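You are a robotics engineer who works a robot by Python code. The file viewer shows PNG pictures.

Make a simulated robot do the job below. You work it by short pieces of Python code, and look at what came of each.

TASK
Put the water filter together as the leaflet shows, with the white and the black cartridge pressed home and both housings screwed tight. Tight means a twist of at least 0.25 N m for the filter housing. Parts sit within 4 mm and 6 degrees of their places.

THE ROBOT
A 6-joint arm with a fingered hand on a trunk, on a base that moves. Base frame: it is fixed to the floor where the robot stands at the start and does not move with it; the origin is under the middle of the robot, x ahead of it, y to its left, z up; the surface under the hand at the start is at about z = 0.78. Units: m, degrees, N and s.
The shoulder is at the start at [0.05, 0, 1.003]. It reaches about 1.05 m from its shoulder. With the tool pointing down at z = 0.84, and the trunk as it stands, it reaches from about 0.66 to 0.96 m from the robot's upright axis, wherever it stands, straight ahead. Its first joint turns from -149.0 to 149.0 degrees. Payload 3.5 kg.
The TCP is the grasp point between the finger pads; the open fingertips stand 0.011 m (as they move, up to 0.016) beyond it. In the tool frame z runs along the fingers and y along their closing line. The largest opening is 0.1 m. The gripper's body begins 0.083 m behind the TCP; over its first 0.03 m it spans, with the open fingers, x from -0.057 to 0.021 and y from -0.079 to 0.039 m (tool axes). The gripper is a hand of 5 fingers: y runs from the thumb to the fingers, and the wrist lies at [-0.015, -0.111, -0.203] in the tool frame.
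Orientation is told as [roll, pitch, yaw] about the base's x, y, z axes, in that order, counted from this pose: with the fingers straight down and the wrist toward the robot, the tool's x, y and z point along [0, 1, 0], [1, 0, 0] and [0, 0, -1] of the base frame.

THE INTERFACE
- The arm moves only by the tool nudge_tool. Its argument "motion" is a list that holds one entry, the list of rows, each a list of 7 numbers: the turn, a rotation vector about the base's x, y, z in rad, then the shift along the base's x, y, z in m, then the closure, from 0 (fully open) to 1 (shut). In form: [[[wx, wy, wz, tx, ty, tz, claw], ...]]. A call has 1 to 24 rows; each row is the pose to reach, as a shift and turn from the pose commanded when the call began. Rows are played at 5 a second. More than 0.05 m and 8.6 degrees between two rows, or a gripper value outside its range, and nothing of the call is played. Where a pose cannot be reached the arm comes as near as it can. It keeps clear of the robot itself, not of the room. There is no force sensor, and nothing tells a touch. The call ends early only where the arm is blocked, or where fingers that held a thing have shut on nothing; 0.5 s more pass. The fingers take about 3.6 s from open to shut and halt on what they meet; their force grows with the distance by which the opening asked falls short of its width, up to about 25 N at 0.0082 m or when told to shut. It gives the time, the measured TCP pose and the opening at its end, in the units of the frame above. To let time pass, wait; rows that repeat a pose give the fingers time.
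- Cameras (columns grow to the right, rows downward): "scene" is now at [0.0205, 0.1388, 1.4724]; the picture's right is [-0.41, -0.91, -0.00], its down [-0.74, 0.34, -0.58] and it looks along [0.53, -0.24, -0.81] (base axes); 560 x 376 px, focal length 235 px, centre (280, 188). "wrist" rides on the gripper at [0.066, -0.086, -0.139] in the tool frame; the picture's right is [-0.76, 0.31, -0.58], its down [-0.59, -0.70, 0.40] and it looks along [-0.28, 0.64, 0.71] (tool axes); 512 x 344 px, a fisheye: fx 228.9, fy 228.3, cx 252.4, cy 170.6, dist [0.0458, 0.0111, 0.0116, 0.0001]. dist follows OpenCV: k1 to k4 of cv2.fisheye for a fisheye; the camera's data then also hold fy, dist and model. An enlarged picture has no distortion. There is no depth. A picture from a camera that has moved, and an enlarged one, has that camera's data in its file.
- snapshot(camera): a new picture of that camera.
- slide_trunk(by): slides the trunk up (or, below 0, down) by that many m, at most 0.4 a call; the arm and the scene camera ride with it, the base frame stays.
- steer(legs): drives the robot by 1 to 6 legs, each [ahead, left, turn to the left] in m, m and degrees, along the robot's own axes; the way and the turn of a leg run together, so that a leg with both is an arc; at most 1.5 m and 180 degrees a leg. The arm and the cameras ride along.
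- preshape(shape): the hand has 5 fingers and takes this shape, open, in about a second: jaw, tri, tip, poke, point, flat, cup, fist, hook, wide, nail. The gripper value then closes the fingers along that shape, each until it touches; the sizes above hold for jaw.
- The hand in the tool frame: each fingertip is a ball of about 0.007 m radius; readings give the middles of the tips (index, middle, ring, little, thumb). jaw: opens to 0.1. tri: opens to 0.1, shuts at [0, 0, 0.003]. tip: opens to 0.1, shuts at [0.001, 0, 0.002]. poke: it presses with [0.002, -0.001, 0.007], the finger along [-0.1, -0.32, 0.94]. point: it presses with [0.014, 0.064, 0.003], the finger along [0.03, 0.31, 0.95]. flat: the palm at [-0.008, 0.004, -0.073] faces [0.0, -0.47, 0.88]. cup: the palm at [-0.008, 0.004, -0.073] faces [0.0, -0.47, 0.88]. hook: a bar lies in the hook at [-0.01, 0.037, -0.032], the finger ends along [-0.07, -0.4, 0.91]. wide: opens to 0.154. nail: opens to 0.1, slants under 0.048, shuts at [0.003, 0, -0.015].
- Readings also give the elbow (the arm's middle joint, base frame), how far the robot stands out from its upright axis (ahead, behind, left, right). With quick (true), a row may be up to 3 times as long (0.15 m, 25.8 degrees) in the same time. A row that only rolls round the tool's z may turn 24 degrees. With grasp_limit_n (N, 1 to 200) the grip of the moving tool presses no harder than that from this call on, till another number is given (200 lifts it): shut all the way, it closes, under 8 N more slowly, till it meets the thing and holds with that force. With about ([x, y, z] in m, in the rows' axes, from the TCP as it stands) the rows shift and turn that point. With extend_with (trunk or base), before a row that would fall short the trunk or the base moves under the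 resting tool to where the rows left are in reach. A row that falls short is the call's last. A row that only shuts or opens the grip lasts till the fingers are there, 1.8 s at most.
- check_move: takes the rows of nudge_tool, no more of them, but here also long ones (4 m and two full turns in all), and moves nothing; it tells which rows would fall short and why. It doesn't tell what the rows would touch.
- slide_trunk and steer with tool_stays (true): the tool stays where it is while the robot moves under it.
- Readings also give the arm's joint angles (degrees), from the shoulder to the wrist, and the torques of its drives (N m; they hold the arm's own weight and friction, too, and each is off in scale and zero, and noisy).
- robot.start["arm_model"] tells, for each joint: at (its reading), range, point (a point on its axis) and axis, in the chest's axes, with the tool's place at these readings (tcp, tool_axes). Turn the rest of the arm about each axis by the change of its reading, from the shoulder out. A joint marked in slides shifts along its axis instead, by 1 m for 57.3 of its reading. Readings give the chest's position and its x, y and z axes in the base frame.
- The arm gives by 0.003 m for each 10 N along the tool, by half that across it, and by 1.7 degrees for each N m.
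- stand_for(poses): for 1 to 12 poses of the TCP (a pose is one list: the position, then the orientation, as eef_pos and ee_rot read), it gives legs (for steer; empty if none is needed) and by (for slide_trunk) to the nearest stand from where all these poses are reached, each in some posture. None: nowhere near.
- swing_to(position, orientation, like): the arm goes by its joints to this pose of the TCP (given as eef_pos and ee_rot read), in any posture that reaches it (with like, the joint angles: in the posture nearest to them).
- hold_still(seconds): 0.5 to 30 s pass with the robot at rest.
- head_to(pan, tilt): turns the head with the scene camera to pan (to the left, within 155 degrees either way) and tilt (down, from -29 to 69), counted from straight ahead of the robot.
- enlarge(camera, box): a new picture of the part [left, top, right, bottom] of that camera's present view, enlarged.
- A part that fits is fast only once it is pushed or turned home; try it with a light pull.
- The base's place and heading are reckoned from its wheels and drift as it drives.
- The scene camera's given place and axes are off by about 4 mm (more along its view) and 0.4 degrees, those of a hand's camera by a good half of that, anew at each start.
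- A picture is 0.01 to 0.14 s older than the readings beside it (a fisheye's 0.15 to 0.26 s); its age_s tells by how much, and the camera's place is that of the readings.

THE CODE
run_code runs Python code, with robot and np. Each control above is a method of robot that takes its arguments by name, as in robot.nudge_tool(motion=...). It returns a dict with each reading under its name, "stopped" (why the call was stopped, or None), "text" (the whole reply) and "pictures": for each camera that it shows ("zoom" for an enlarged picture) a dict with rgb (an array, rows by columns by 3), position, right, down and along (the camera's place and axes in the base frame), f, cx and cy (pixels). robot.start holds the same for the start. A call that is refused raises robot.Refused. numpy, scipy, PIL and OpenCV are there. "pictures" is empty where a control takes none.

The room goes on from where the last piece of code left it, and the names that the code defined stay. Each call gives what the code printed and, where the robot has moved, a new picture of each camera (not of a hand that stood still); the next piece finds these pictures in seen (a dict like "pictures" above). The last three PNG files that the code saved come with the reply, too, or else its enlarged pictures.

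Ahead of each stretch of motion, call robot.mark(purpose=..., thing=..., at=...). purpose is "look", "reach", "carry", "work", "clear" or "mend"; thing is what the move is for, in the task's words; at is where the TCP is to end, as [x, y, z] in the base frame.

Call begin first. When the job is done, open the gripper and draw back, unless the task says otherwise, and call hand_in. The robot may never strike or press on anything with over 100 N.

Request:
begin()

```text
The code runs in /workdir/runs/start0.
clock: 0.0
eef_pos: [0.531, -0.5187, 1.0835]
ee_rot: [0.1, -0.1, 0.0]
gripper_width: 0.0997
shape: jaw
fingertips: [[0.006, 0.056, -0.0002], [-0.0104, 0.0572, 0.0044], [-0.0279, 0.0564, 0.0001], [-0.0438, 0.0532, -0.0213], [0.0003, -0.0585, 0.0036]]
joint angles: [55.2, 113.5, 0.0, 13.1, 29.6, -90.2, -48.9]
joint torques: [0.53, 19.56, -0.13, 9.55, 0.64, 0.94, 0.11]
elbow: [0.3672, -0.4568, 1.2467]
trunk travel left (down, up): [-0.498, 0.212]
robot x, y, heading: [-0.0001, -0.0, -0.1]
stands out: [0.602, 0.31, 0.31, 0.586]
chest position: [-0.0006, -0.0016, 1.0031]
chest axes: [[1.0, 0.0, 0.001], [0.0, 1.0, 0.0005], [-0.001, -0.0005, 1.0]]
head pan, tilt: [-24.4, 54.4]
at 0 s; pictures: scene, wrist
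```

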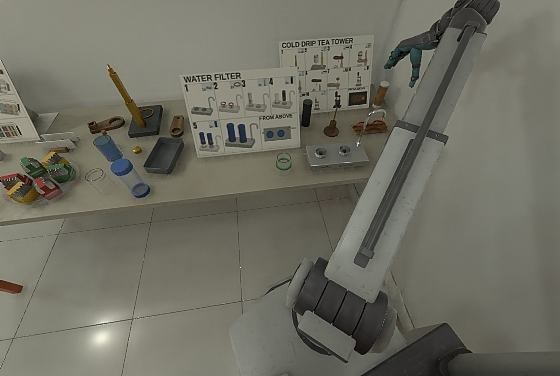

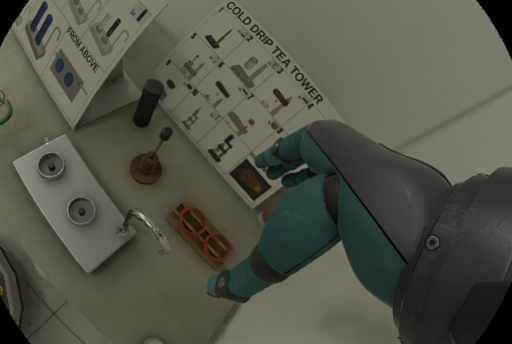

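```python
from PIL import Image
import json
def save(r,name,key='zoom',scale=1):
    im=Image.fromarray(np.asarray(r['pictures'][key]['rgb']).astype(np.uint8))
    if scale!=1: im=im.resize((int(im.width*scale),int(im.height*scale)),Image.LANCZOS)
    im.save(name); return im
r=robot.enlarge(camera='scene',box=[175,62,305,160]); print(r['text']); print({k:(v if k!='rgb' else v.shape) for k,v in r['pictures']['zoom'].items()})
save(r,'a.png',scale=2)
r=robot.enlarge(camera='scene',box=[270,70,410,180]);save(r,'b.png',scale=1.5)
r=robot.enlarge(camera='scene',box=[60,100,200,210]);save(r,'c.png',scale=1.5)
print(robot.start.keys()); print(robot.start['arm_model'])
```

```text
3.84 times; it has an f, cx and cy of its own
{'position': array([0.0205, 0.1388, 1.4724]), 'right': array([-4.135e-01, -9.105e-01, -9.000e-04]), 'down': array([-0.7393,  0.3364, -0.5833]), 'along': array([ 0.5314, -0.2406, -0.8123]), 'f': 900.7, 'cx': 433.5, 'cy': 483.4, 'age_s': 0.029, 'rgb': (376, 560, 3)}
dict_keys(['stopped', 'text', 'clock', 'eef_pos', 'ee_rot', 'gripper_width', 'shape', 'fingertips', 'joint angles', 'joint torques', 'elbow', 'trunk travel left (down, up)', 'robot x, y, heading', 'stands out', 'chest position', 'chest axes', 'head pan, tilt', 'pictures', 'arm_model'])
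{'at': [55.21, 113.51, 0.0, 13.1, 29.62, -90.21, -48.86], 'range': [[-147.0, 147.0], [38.0, 138.0], [0.0, 0.0], [0.0, 19.0], [-164.0, 164.0], [-115.0, 115.0], [-172.0, 172.0]], 'point': [[0.0509, 0.0005, -0.1297], [0.051, 0.0005, 0.0003], [0.2395, -0.2705, 0.1438], [0.3697, -0.4576, 0.2429], [0.3697, -0.4576, 0.2429], [0.422, -0.5329, 0.2828], [0.4611, -0.5329, 0.2309]], 'axis': [[-0.001, -0.0005, -1.0], [-0.8212, -0.5706, 0.0011], [0.0, 0.0, 0.0], [0.5237, -0.7528, 0.3988], [0.5237, -0.7528, 0.3988], [-0.6019, -0.6582, -0.4523], [0.601, -0.0004, -0.7992]], 'slides': [False, False, False, True, False, False, False], 'tcp': [0.533, -0.518, 0.0797], 'tool_axes': [[-0.0001, 1.0, -0.0005], [1.0, 0.0001, -0.001], [-0.001, -0.0005, -1.0]]}
at 0 s; pictures: a.png, b.png, c.png
```

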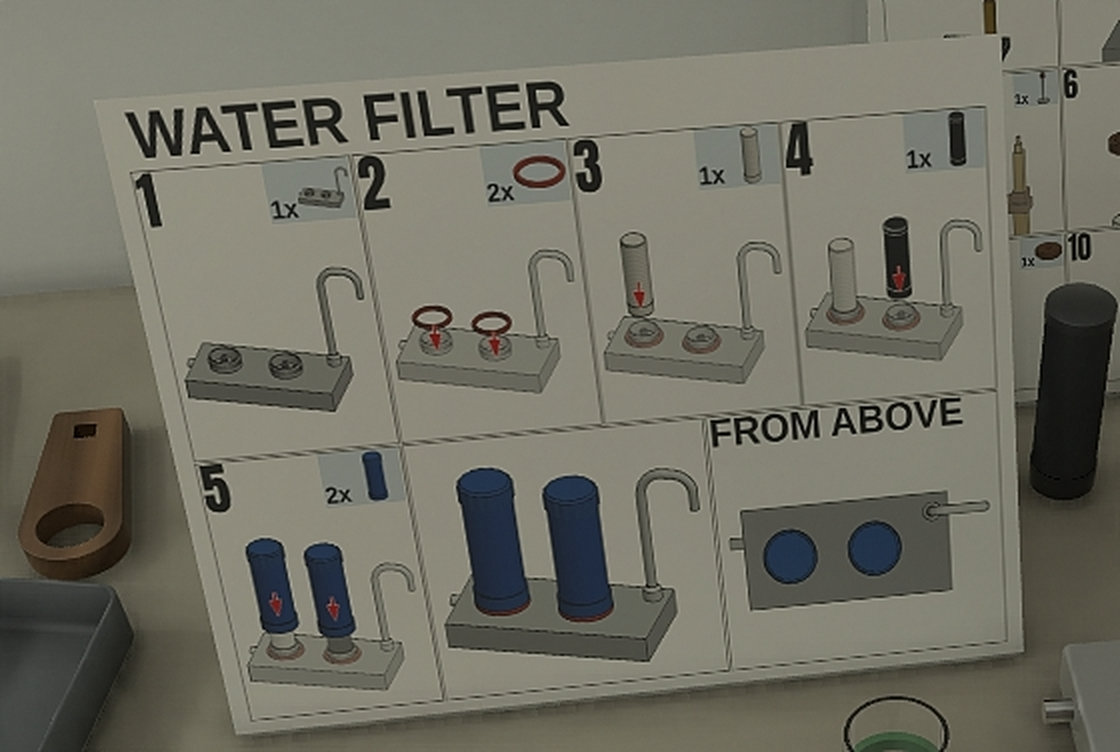

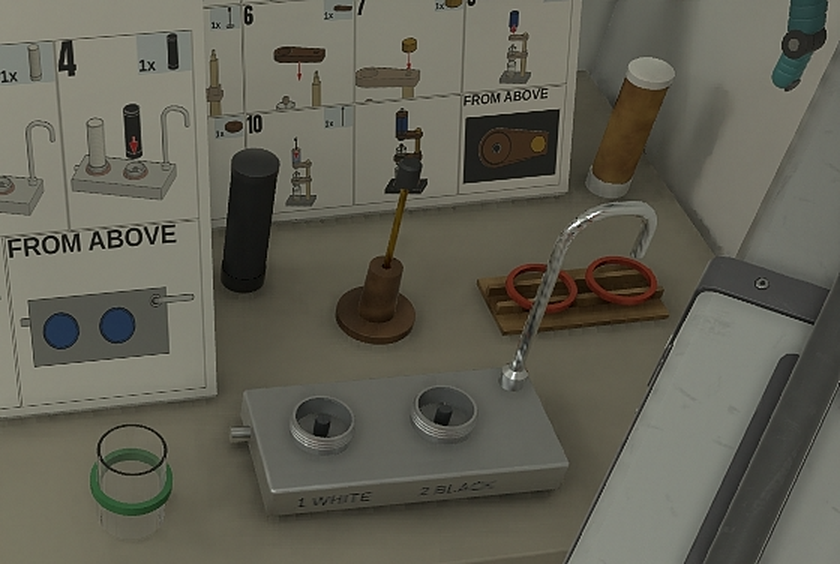

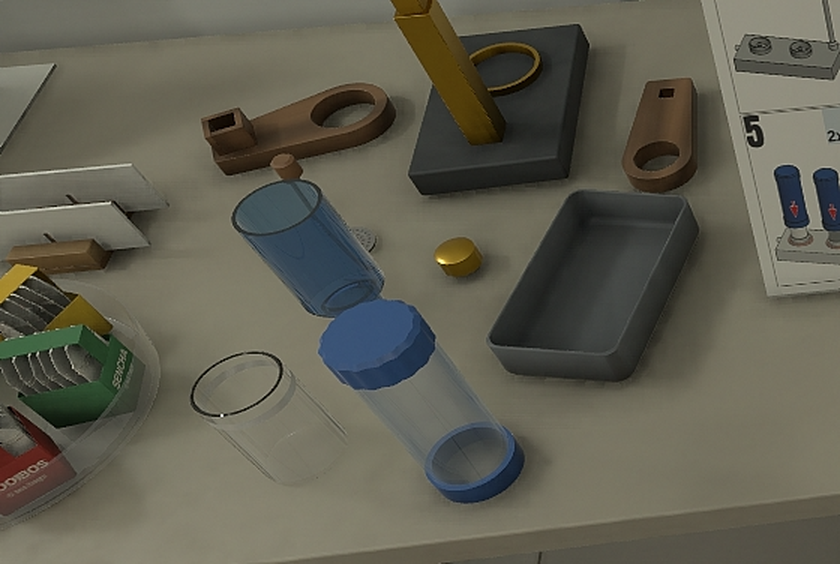

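```python
r=robot.snapshot(camera='wrist'); print({k:(v if k!='rgb' else v.shape) for k,v in r['pictures']['wrist'].items()}); save(r,'a.png','wrist',2)
W0=r['pictures']['wrist']
r=robot.snapshot(camera='scene'); save(r,'b.png','scene',2); S0=r['pictures']['scene']
r=robot.enlarge(camera='wrist',box=[80,230,250,344]);save(r,'c.png',scale=1.5)
```

```text
{'position': array([ 0.4448, -0.4531,  1.2205]), 'right': array([ 0.3059, -0.7577,  0.5765]), 'down': array([-0.703 , -0.5882, -0.3999]), 'along': array([ 0.6421, -0.2829, -0.7125]), 'f': 228.9, 'cx': 252.4, 'cy': 170.6, 'fy': 228.3, 'dist': array([0.0458, 0.0111, 0.0116, 0.0001]), 'model': 'fisheye', 'age_s': 0.19, 'rgb': (344, 512, 3)}
at 0 s; pictures: a.png, b.png, c.png
```

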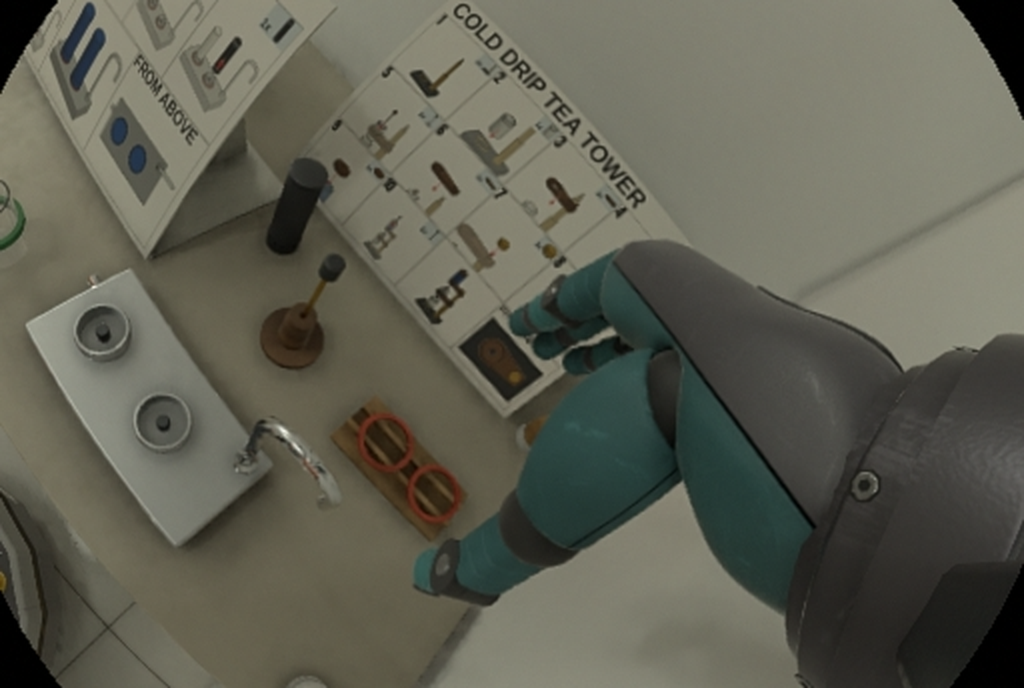

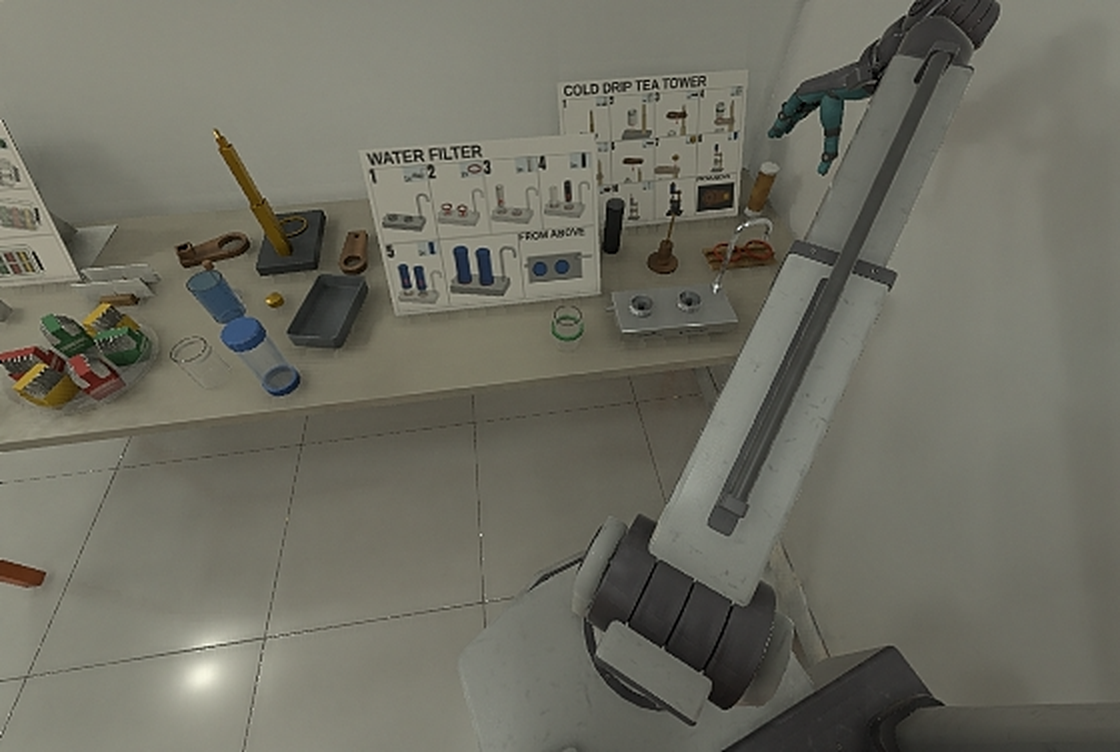

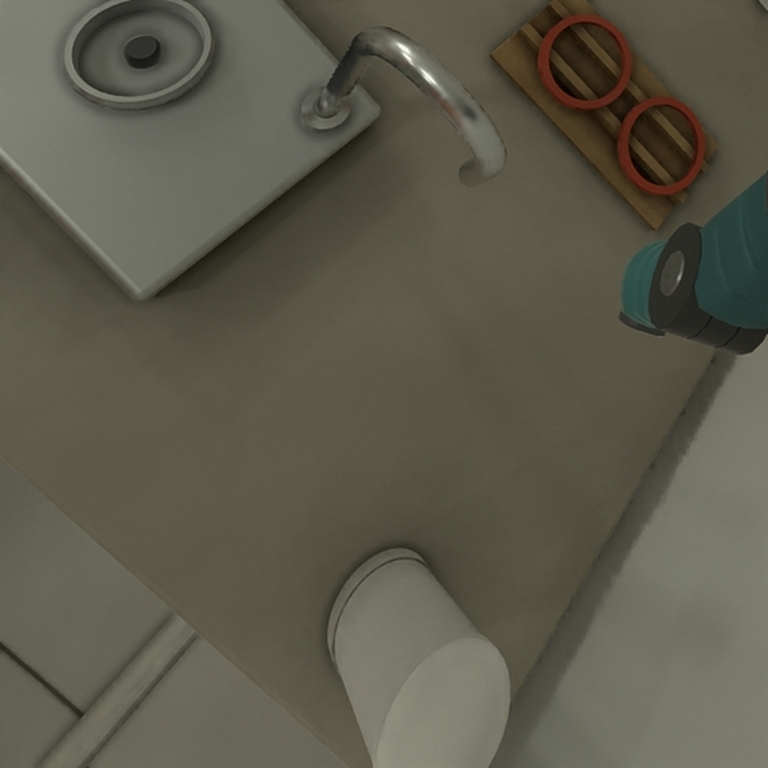

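```python
import cv2
from scipy.spatial.transform import Rotation as Rot
def ray(p,u,v):
    if p.get('model')=='fisheye':
        K=np.array([[p['f'],0,p['cx']],[0,p['fy'],p['cy']],[0,0,1]])
        x=(u-p['cx'])/p['f']; y=(v-p['cy'])/p['fy']; td=np.hypot(x,y); t=td; k=p['dist']
        for i in range(30): t=td/(1+k[0]*t**2+k[1]*t**4+k[2]*t**6+k[3]*t**8)
        s=np.sin(t)/max(td,1e-9)
        d=x*s*np.array(p['right'])+y*s*np.array(p['down'])+np.cos(t)*np.array(p['along'])
    else:
        d=(u-p['cx'])/p['f']*np.array(p['right'])+(v-p['cy'])/p['f']*np.array(p['down'])+np.array(p['along'])
    return np.array(p['position']),d/np.linalg.norm(d)
def onz(p,u,v,z):
    o,d=ray(p,u,v); return o+d*(z-o[2])/d[2]
def proj(p,X):
    X=np.atleast_2d(X)-np.array(p['position'])
    x=X@np.array(p['right']);y=X@np.array(p['down']);z=X@np.array(p['along'])
    if p.get('model')=='fisheye':
        rr=np.hypot(x,y); t=np.arctan2(rr,z);k=p['dist']
        td=t*(1+k[0]*t**2+k[1]*t**4+k[2]*t**6+k[3]*t**8)
        return np.c_[p['cx']+p['f']*td*x/rr,p['cy']+p['fy']*td*y/rr]
    return np.c_[p['cx']+p['f']*x/z,p['cy']+p['f']*y/z]
def tri(*obs):
    A=np.zeros((3,3));b=np.zeros(3);R=[]
    for p,u,v in obs:
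        o,d=ray(p,u,v);M=np.eye(3)-np.outer(d,d);A+=M;b+=M@o;R.append((o,M))
    X=np.linalg.solve(A,b)
    return X,[float(np.linalg.norm(M@(X-o))) for o,M in R]
np.set_printoptions(precision=4,suppress=True,linewidth=160)
for n,(u,v) in dict(housing=(141,190),black=(306,123),ringtray=(370,130),s1=(321,155),s2=(344,153),edgeL=(0,222),edgeR=(368,178),brown=(377,105)).items(): print(n,onz(S0,u,v,0.78))
robot.mark(purpose='look',thing='second filter housing',at=[0.531,-0.5187,1.0835])
r=robot.head_to(pan=35,tilt=42); print(r['text'])
S1=r['pictures']['scene']; save(r,'a.png','scene',2)
```

```text
housing [0.6732 0.3942 0.78  ]
black [ 0.7548 -0.3234  0.78  ]
ringtray [ 0.5958 -0.5579  0.78  ]
s1 [ 0.5542 -0.2848  0.78  ]
s2 [ 0.5252 -0.3755  0.78  ]
edgeL [0.7297 0.8298 0.78  ]
edgeR [ 0.379  -0.3852  0.78  ]
brown [ 0.7305 -0.7011  0.78  ]
clock: 1.7
eef_pos: [0.5312, -0.5188, 1.0834]
ee_rot: [0.2, -0.1, 0.0]
gripper_width: 0.0997
shape: jaw
fingertips: [[0.006, 0.056, -0.0002], [-0.0104, 0.0572, 0.0044], [-0.0279, 0.0564, 0.0001], [-0.0438, 0.0532, -0.0213], [0.0003, -0.0585, 0.0036]]
joint angles: [55.2, 113.5, 0.0, 13.1, 29.7, -90.2, -48.9]
joint torques: [0.97, 19.41, 0.22, 10.19, 0.58, 0.91, 0.13]
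elbow: [0.3672, -0.4568, 1.2467]
trunk travel left (down, up): [-0.498, 0.212]
robot x, y, heading: [-0.0001, -0.0, -0.1]
stands out: [0.602, 0.31, 0.314, 0.587]
chest position: [-0.0006, -0.0016, 1.0031]
chest axes: [[1.0, 0.0, 0.001], [0.0, 1.0, 0.0005], [-0.001, -0.0005, 1.0]]
head pan, tilt: [34.9, 42.0]
Traceback (most recent call last):
  File "code3", line 33, in <module>
    S1=r['pictures']['scene']; save(r,'a.png','scene',2)
       ~~~~~~~~~~~~~^^^^^^^^^
KeyError: 'scene'
at 2 s; pictures: scene, wrist
```

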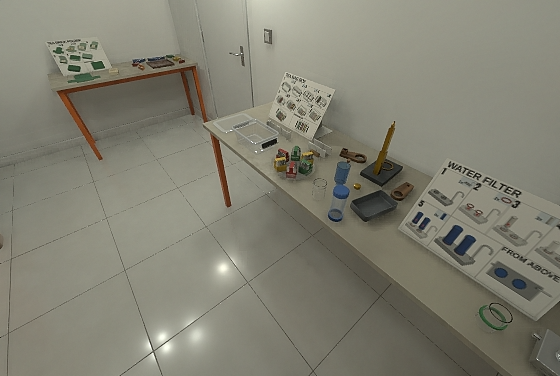

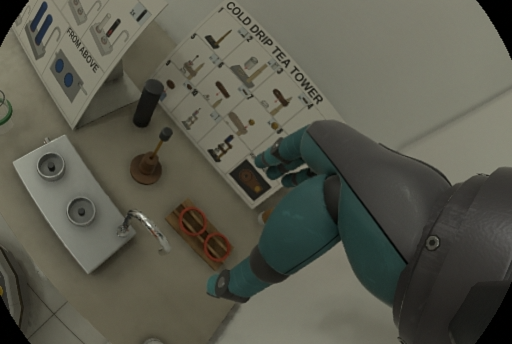

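```python
S1=seen['scene']
r=robot.enlarge(camera='scene',box=[40,20,210,120]);save(r,'a.png',scale=2)
r=robot.enlarge(camera='scene',box=[200,70,350,190]);save(r,'b.png',scale=2)
r=robot.enlarge(camera='scene',box=[290,115,440,235]);save(r,'c.png',scale=2)
```

```text
at 2 s; pictures: a.png, b.png, c.png
```

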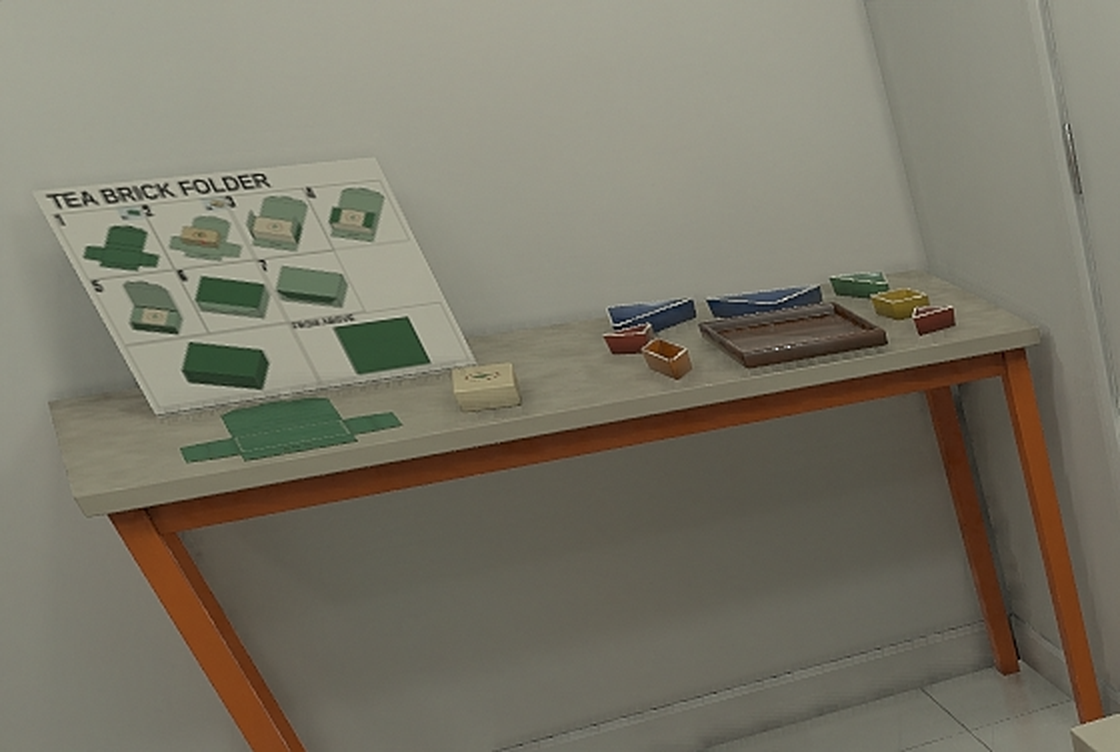

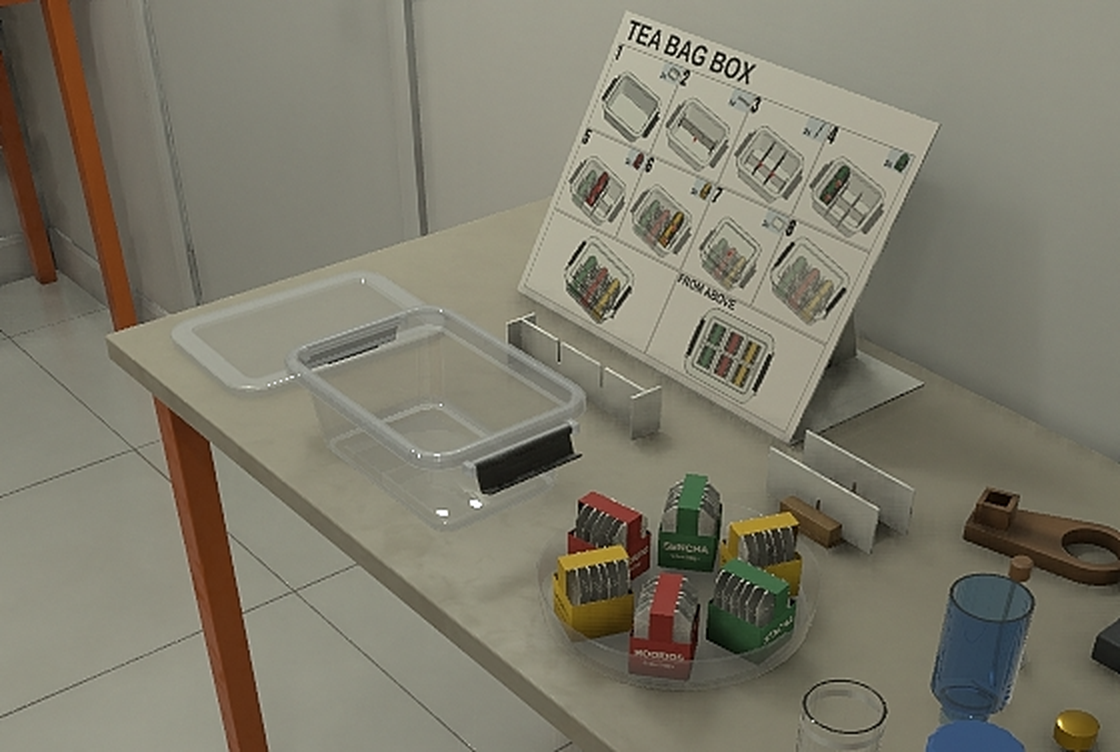

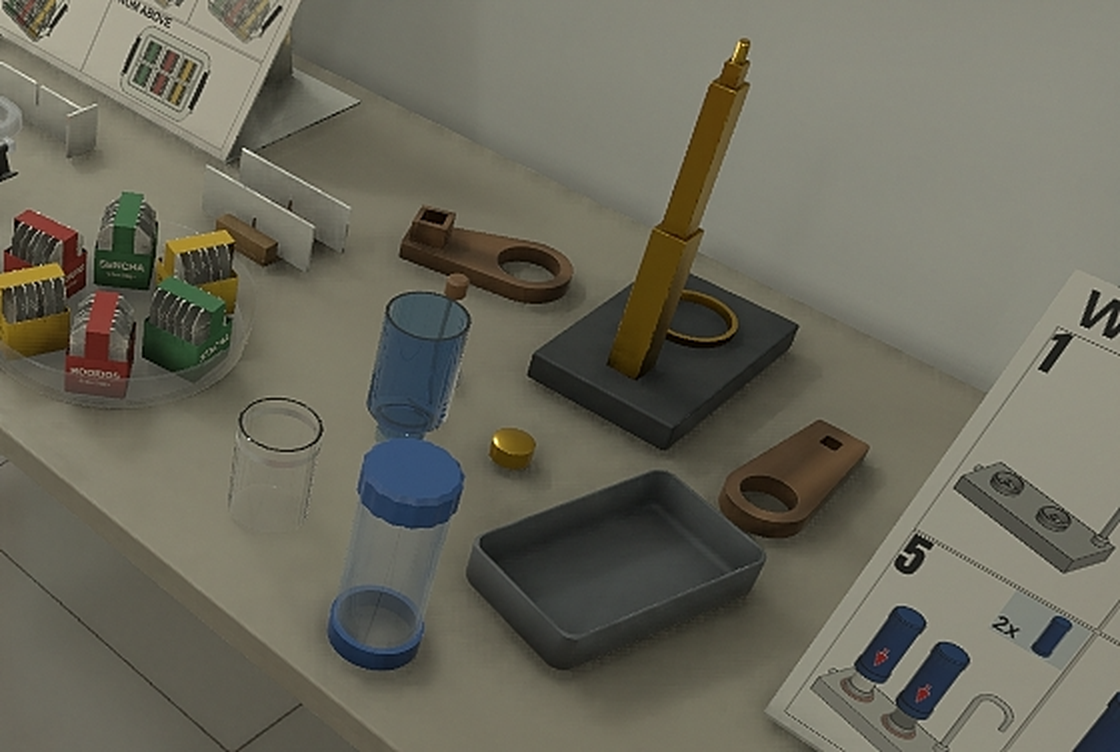

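```python
print(S1['position'])
r=robot.enlarge(camera='wrist',box=[60,0,260,100]);save(r,'a.png',scale=1.5)
r=robot.enlarge(camera='wrist',box=[20,270,280,344]);save(r,'b.png',scale=1.5); Wb=r['pictures']['zoom']
r=robot.enlarge(camera='scene',box=[400,130,560,260]);save(r,'c.png',scale=1.5)
```

```text
[0.0228 0.2176 1.4894]
at 2 s; pictures: a.png, b.png, c.png
```

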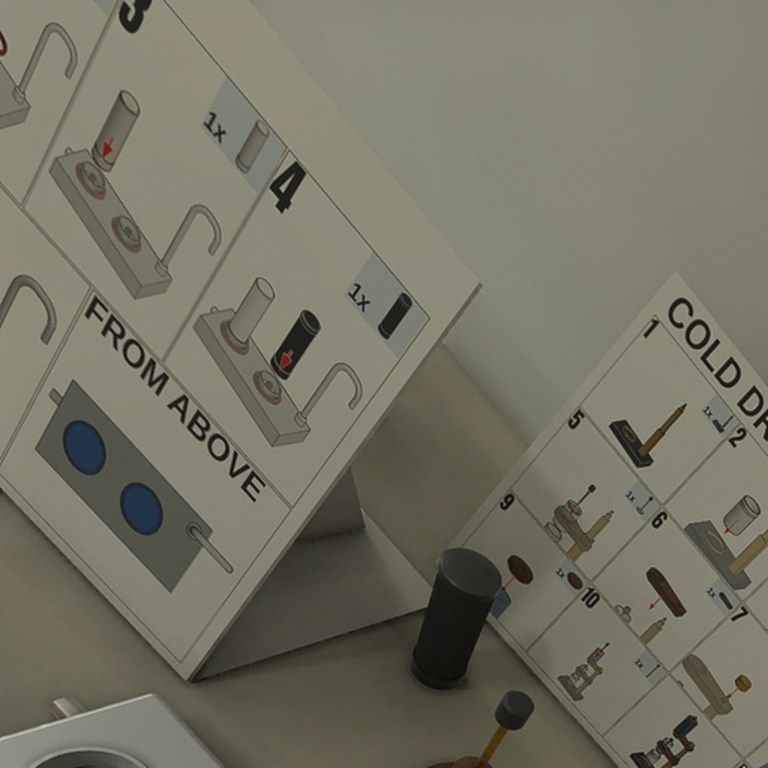

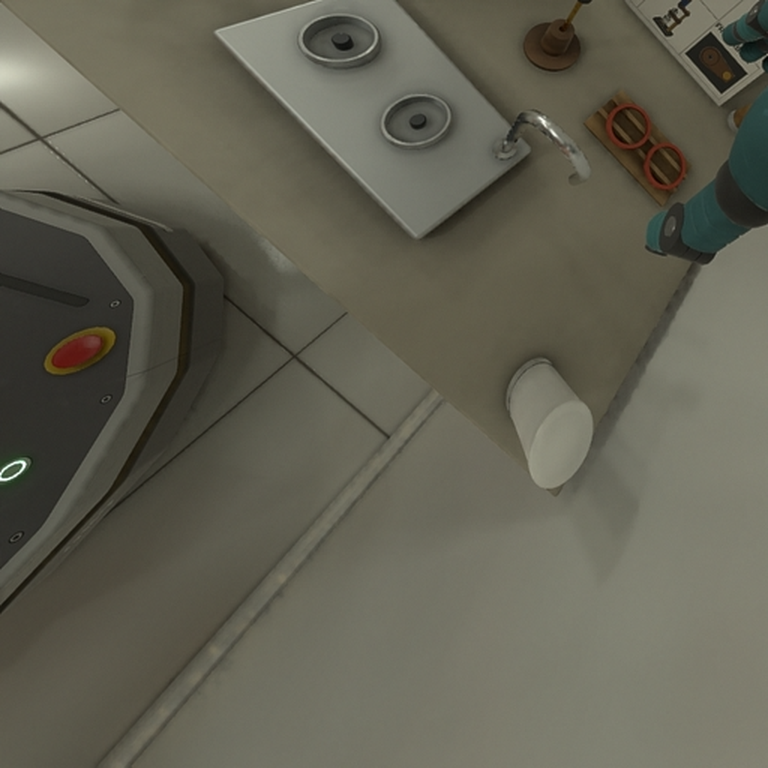

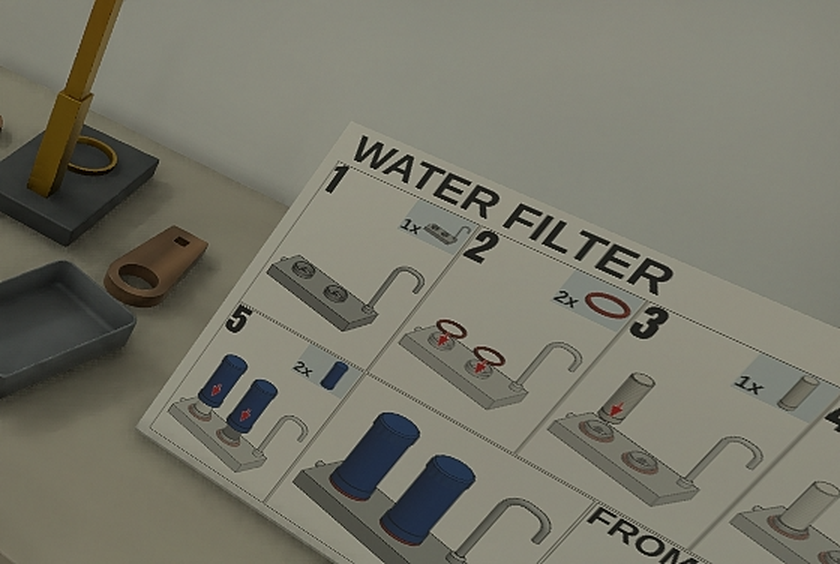

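```python
r=robot.enlarge(camera='wrist',box=[0,0,200,30]);save(r,'a.png',scale=1.5)
r=robot.enlarge(camera='wrist',box=[150,60,400,260]);save(r,'b.png',scale=1.5)
robot.mark(purpose='look',thing='second filter housing',at=[0.531,-0.5187,1.0835])
r=robot.head_to(pan=125,tilt=30)
```

```text
at 4 s; pictures: scene, wrist, a.png, b.png
```

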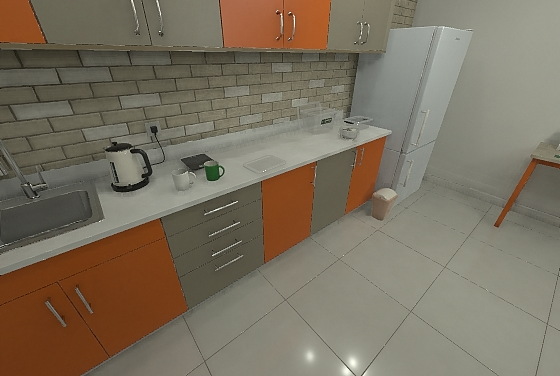

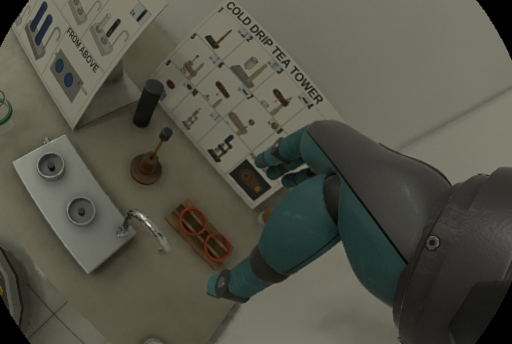

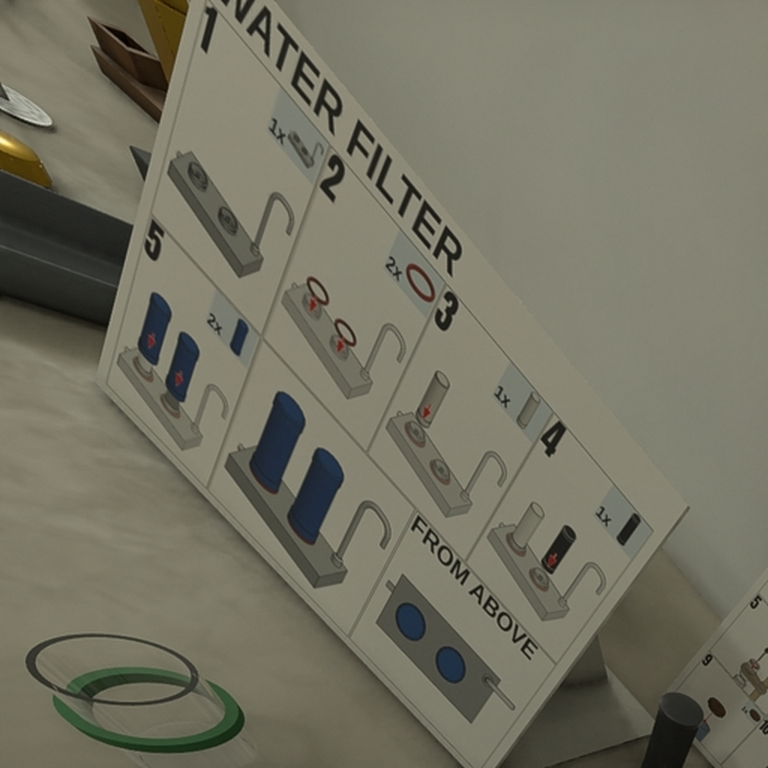

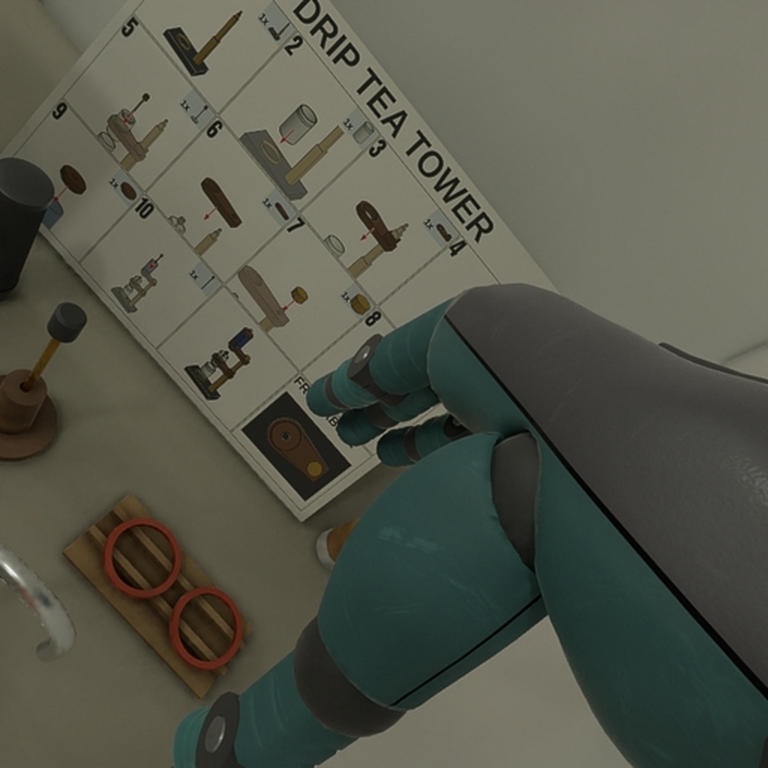

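```python
r=robot.enlarge(camera='scene',box=[230,80,400,190]);save(r,'a.png',scale=1.5)
r=robot.enlarge(camera='scene',box=[0,120,240,260]);save(r,'b.png',scale=1.5)
for n,(u,v) in dict(back1=(45,107),back2=(175,100),backR=(374,86),leafL=(197,158),leafR=(300,147),cdR=(369,108),cdL=(304,115)).items(): print(n,onz(S0,u,v,0.78))
# leaflet top right corner
print(tri((S0,297.5,66.5),(W0,168,3)))
print('leaf bottom right',tri((S0,300.5,147),(W0,74,129)))
print('cd top left',tri((S0,279,41),(W0,227,-2)))
print('black top',tri((S0,307.5,101.5),(W0,154.5,86)))
print('s1',tri((S0,320.7,151.5),(W0,50.5,165)),'s2',tri((S0,344.5,149.5),(W0,81,211)))
print('white',onz(Wb,533/1.5,385/1.5,.78),'corner',onz(Wb,556/1.5,494/1.5,.78),onz(Wb,697/1.5,265/1.5,.78),onz(Wb,120/1.5,108/1.5,.78))
print('wall floor',onz(Wb,433/1.5,392/1.5,.0),onz(Wb,98/1.5,765/1.5,.0))
```

```text
back1 [1.3825 0.7682 0.78  ]
back2 [1.1799 0.1861 0.78  ]
backR [ 0.8711 -0.7913  0.78  ]
leafL [0.7454 0.1747 0.78  ]
leafR [ 0.6298 -0.2285  0.78  ]
cdR [ 0.7272 -0.6511  0.78  ]
cdL [ 0.8094 -0.3421  0.78  ]
(array([ 0.7815, -0.2763,  1.0361]), [0.0031555308409332745, 0.0031555308409332693])
leaf bottom right (array([ 0.6384, -0.2353,  0.7707]), [0.001034124253478358, 0.001034124253478095])
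cd top left (array([ 0.9933, -0.2982,  1.0336]), [0.001984020927399717, 0.001984020927399806])
black top (array([ 0.7649, -0.325 ,  0.8846]), [0.0008319931779841889, 0.0008319931779843087])
s1 (array([ 0.543 , -0.2734,  0.813 ]), [0.0022442516042750042, 0.0022442516042750285]) s2 (array([ 0.5151, -0.3661,  0.8105]), [0.003018176803887215, 0.0030181768038871574])
white [ 0.3738 -0.592   0.78  ] corner [ 0.3181 -0.6539  0.78  ] [ 0.5187 -0.7205  0.78  ] [ 0.4383 -0.2183  0.78  ]
wall floor [ 0.1899 -0.6333  0.    ] [-0.2142 -0.5158  0.    ]
at 4 s; pictures: a.png, b.png
```

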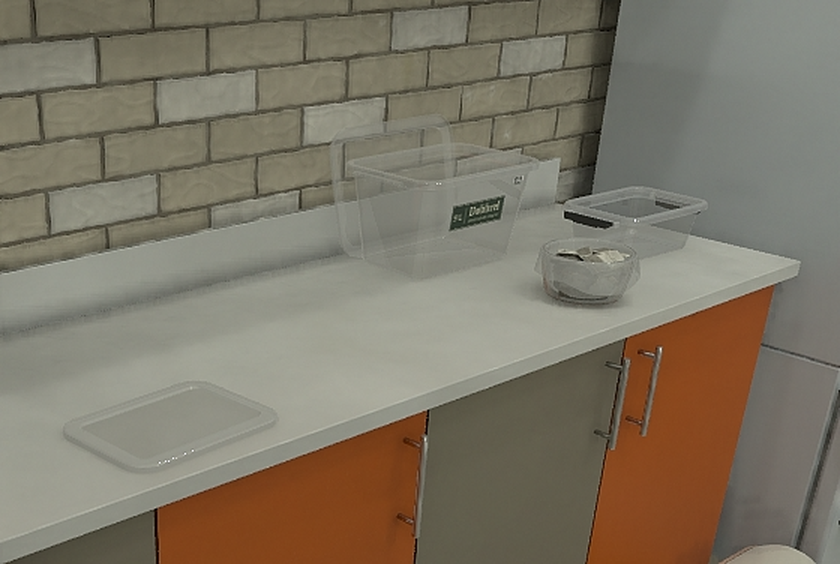

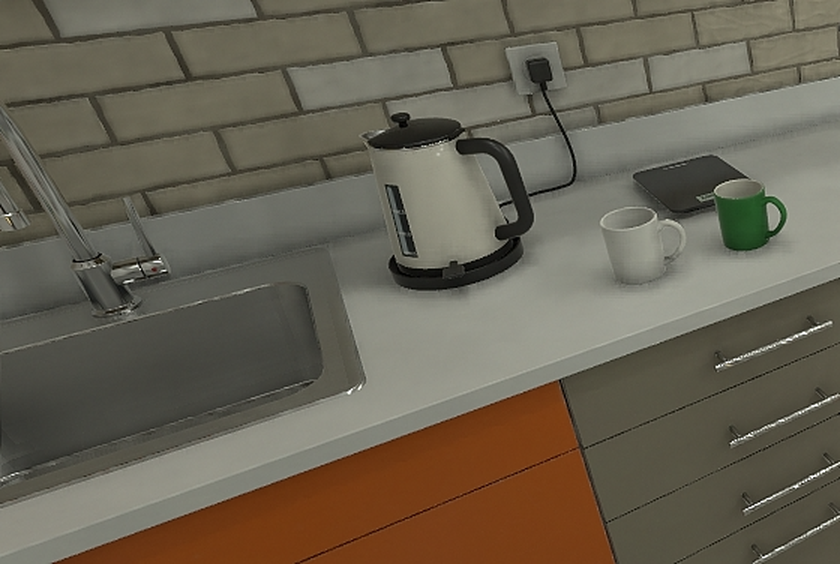

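```python
robot.mark(purpose='look',thing='filter base and sealing rings',at=[0.531,-0.5187,1.0835])
r=robot.head_to(pan=-38,tilt=42)
P={}
def zoom(cam,box,name,scale=1.0,gain=1.0):
    r=robot.enlarge(camera=cam,box=[float(b) for b in box]); p=r['pictures']['zoom']; P[name]=p
    show(p,name,scale,gain); return p
def show(p,name,scale=1.0,gain=1.0):
    a=np.clip(np.asarray(p['rgb']).astype(float)*gain,0,255).astype(np.uint8)
    im=Image.fromarray(a)
    if scale!=1: im=im.resize((int(im.width*scale),int(im.height*scale)),Image.LANCZOS)
    im.save(name+'.png')
def zat(cam,X,half,name,scale=1.0,gain=1.4):
    p=robot.snapshot(camera=cam)['pictures'][cam]
    u,v=proj(p,X)[0]; H,W=p['rgb'].shape[:2]
    hv=half*(376/560 if cam=='scene' else 1)
    box=[max(0,u-half),max(0,v-hv),min(W,u+half),min(H,v+hv)]
    return zoom(cam,box,name,scale,gain)
zat('scene',[0.53,-0.32,0.81],40,'s_base',2)
zat('wrist',[0.53,-0.32,0.81],50,'w_base',1)
zat('wrist',[0.596,-0.558,0.79],40,'w_ring',1)
for k in P: print(k,{a:(v if a!='rgb' else v.shape) for a,v in P[k].items()})
```

```text
s_base {'position': array([0.0202, 0.1172, 1.4895]), 'right': array([-0.6147, -0.7888, -0.001 ]), 'down': array([-0.5269,  0.4116, -0.7436]), 'along': array([ 0.587 , -0.4565, -0.6686]), 'f': 1643.3, 'cx': 224.7, 'cy': 90.4, 'age_s': 0.046, 'rgb': (376, 560, 3)}
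w_base {'position': array([ 0.4449, -0.4532,  1.2204]), 'right': array([ 0.3053, -0.7579,  0.5764]), 'down': array([-0.7026, -0.588 , -0.4009]), 'along': array([ 0.6428, -0.2825, -0.712 ]), 'f': 604.3, 'cx': 914.9, 'cy': 193.1, 'age_s': 0.207, 'rgb': (512, 512, 3)}
w_ring {'position': array([ 0.4449, -0.4532,  1.2204]), 'right': array([ 0.3053, -0.7579,  0.5764]), 'down': array([-0.7026, -0.588 , -0.4009]), 'along': array([ 0.6428, -0.2825, -0.712 ]), 'f': 1247.2, 'cx': 630.2, 'cy': -134.6, 'age_s': 0.207, 'rgb': (512, 512, 3)}
at 7 s; pictures: scene, wrist, s_base.png, w_base.png, w_ring.png
```

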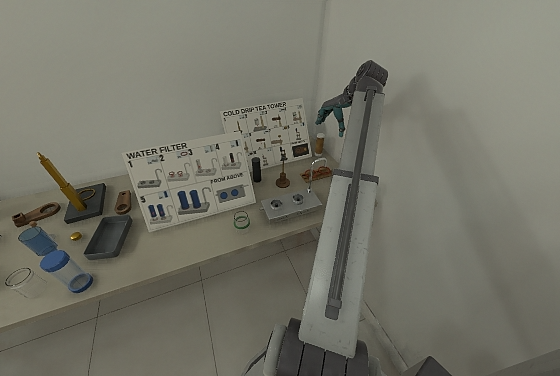

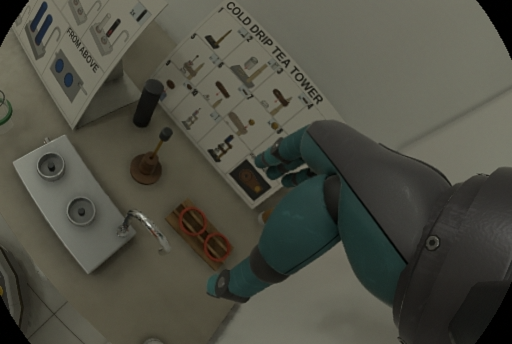

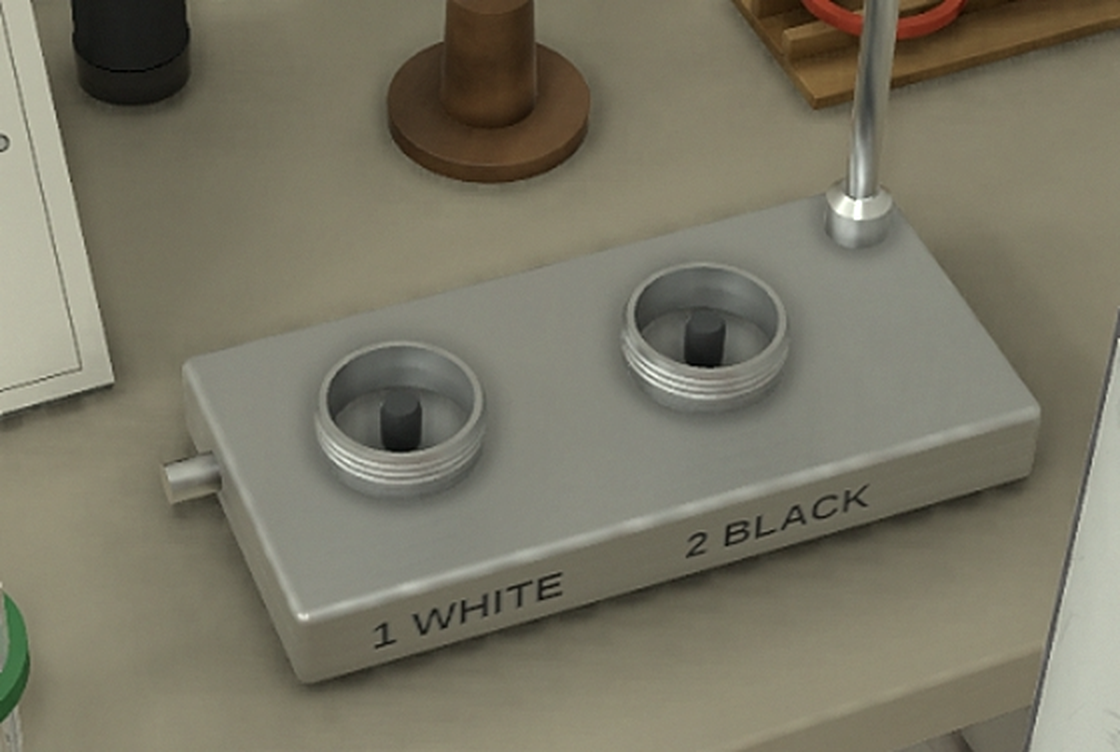

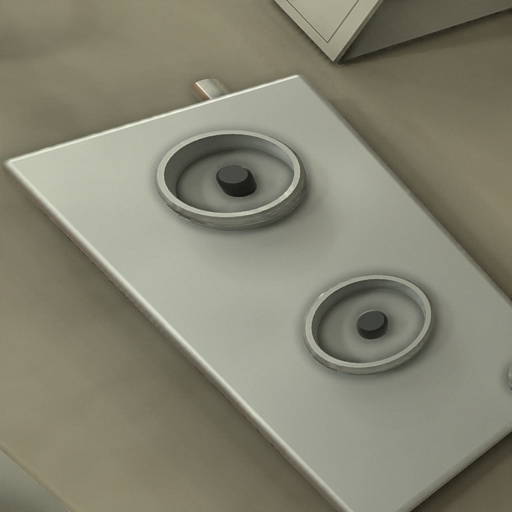

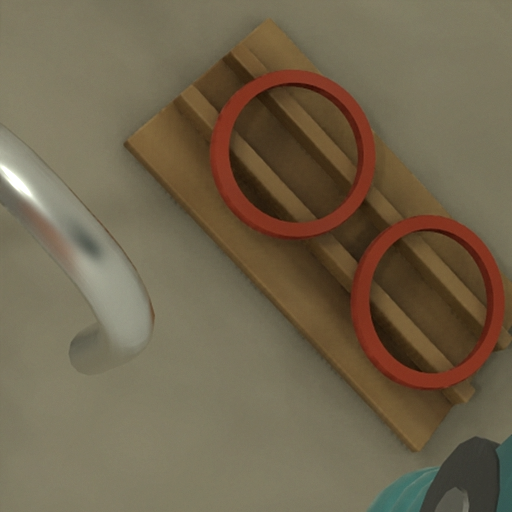

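```python
zat('scene',[0.596,-0.558,0.81],28,'s_ring',2)
zat('scene',[0.673,0.394,0.85],45,'s_h1',2)
zat('scene',[0.70,-0.40,0.85],40,'s_blk',2)
sb,wb=P['s_base'],P['w_base']
print('spigot1',tri((sb,401/2,403/2),(wb,233,174)))
print('spigot2',tri((sb,705/2,321/2),(wb,371,321)))
print('corner FL',tri((sb,303/2,617/2),(wb,8,163)))
print('corner BL',tri((sb,188/2,362/2),(wb,298,77)))
```

```text
spigot1 (array([ 0.5432, -0.2744,  0.8154]), [0.0023110076933894525, 0.0023110076933895588])
spigot2 (array([ 0.5154, -0.3664,  0.814 ]), [0.0031717952283568563, 0.003171795228356977])
corner FL (array([ 0.5064, -0.2129,  0.8003]), [0.0026243455980647775, 0.002624345598064604])
corner BL (array([ 0.6075, -0.2439,  0.7995]), [0.0023246417138247837, 0.002324641713825024])
at 7 s; pictures: s_ring.png, s_h1.png, s_blk.png
```

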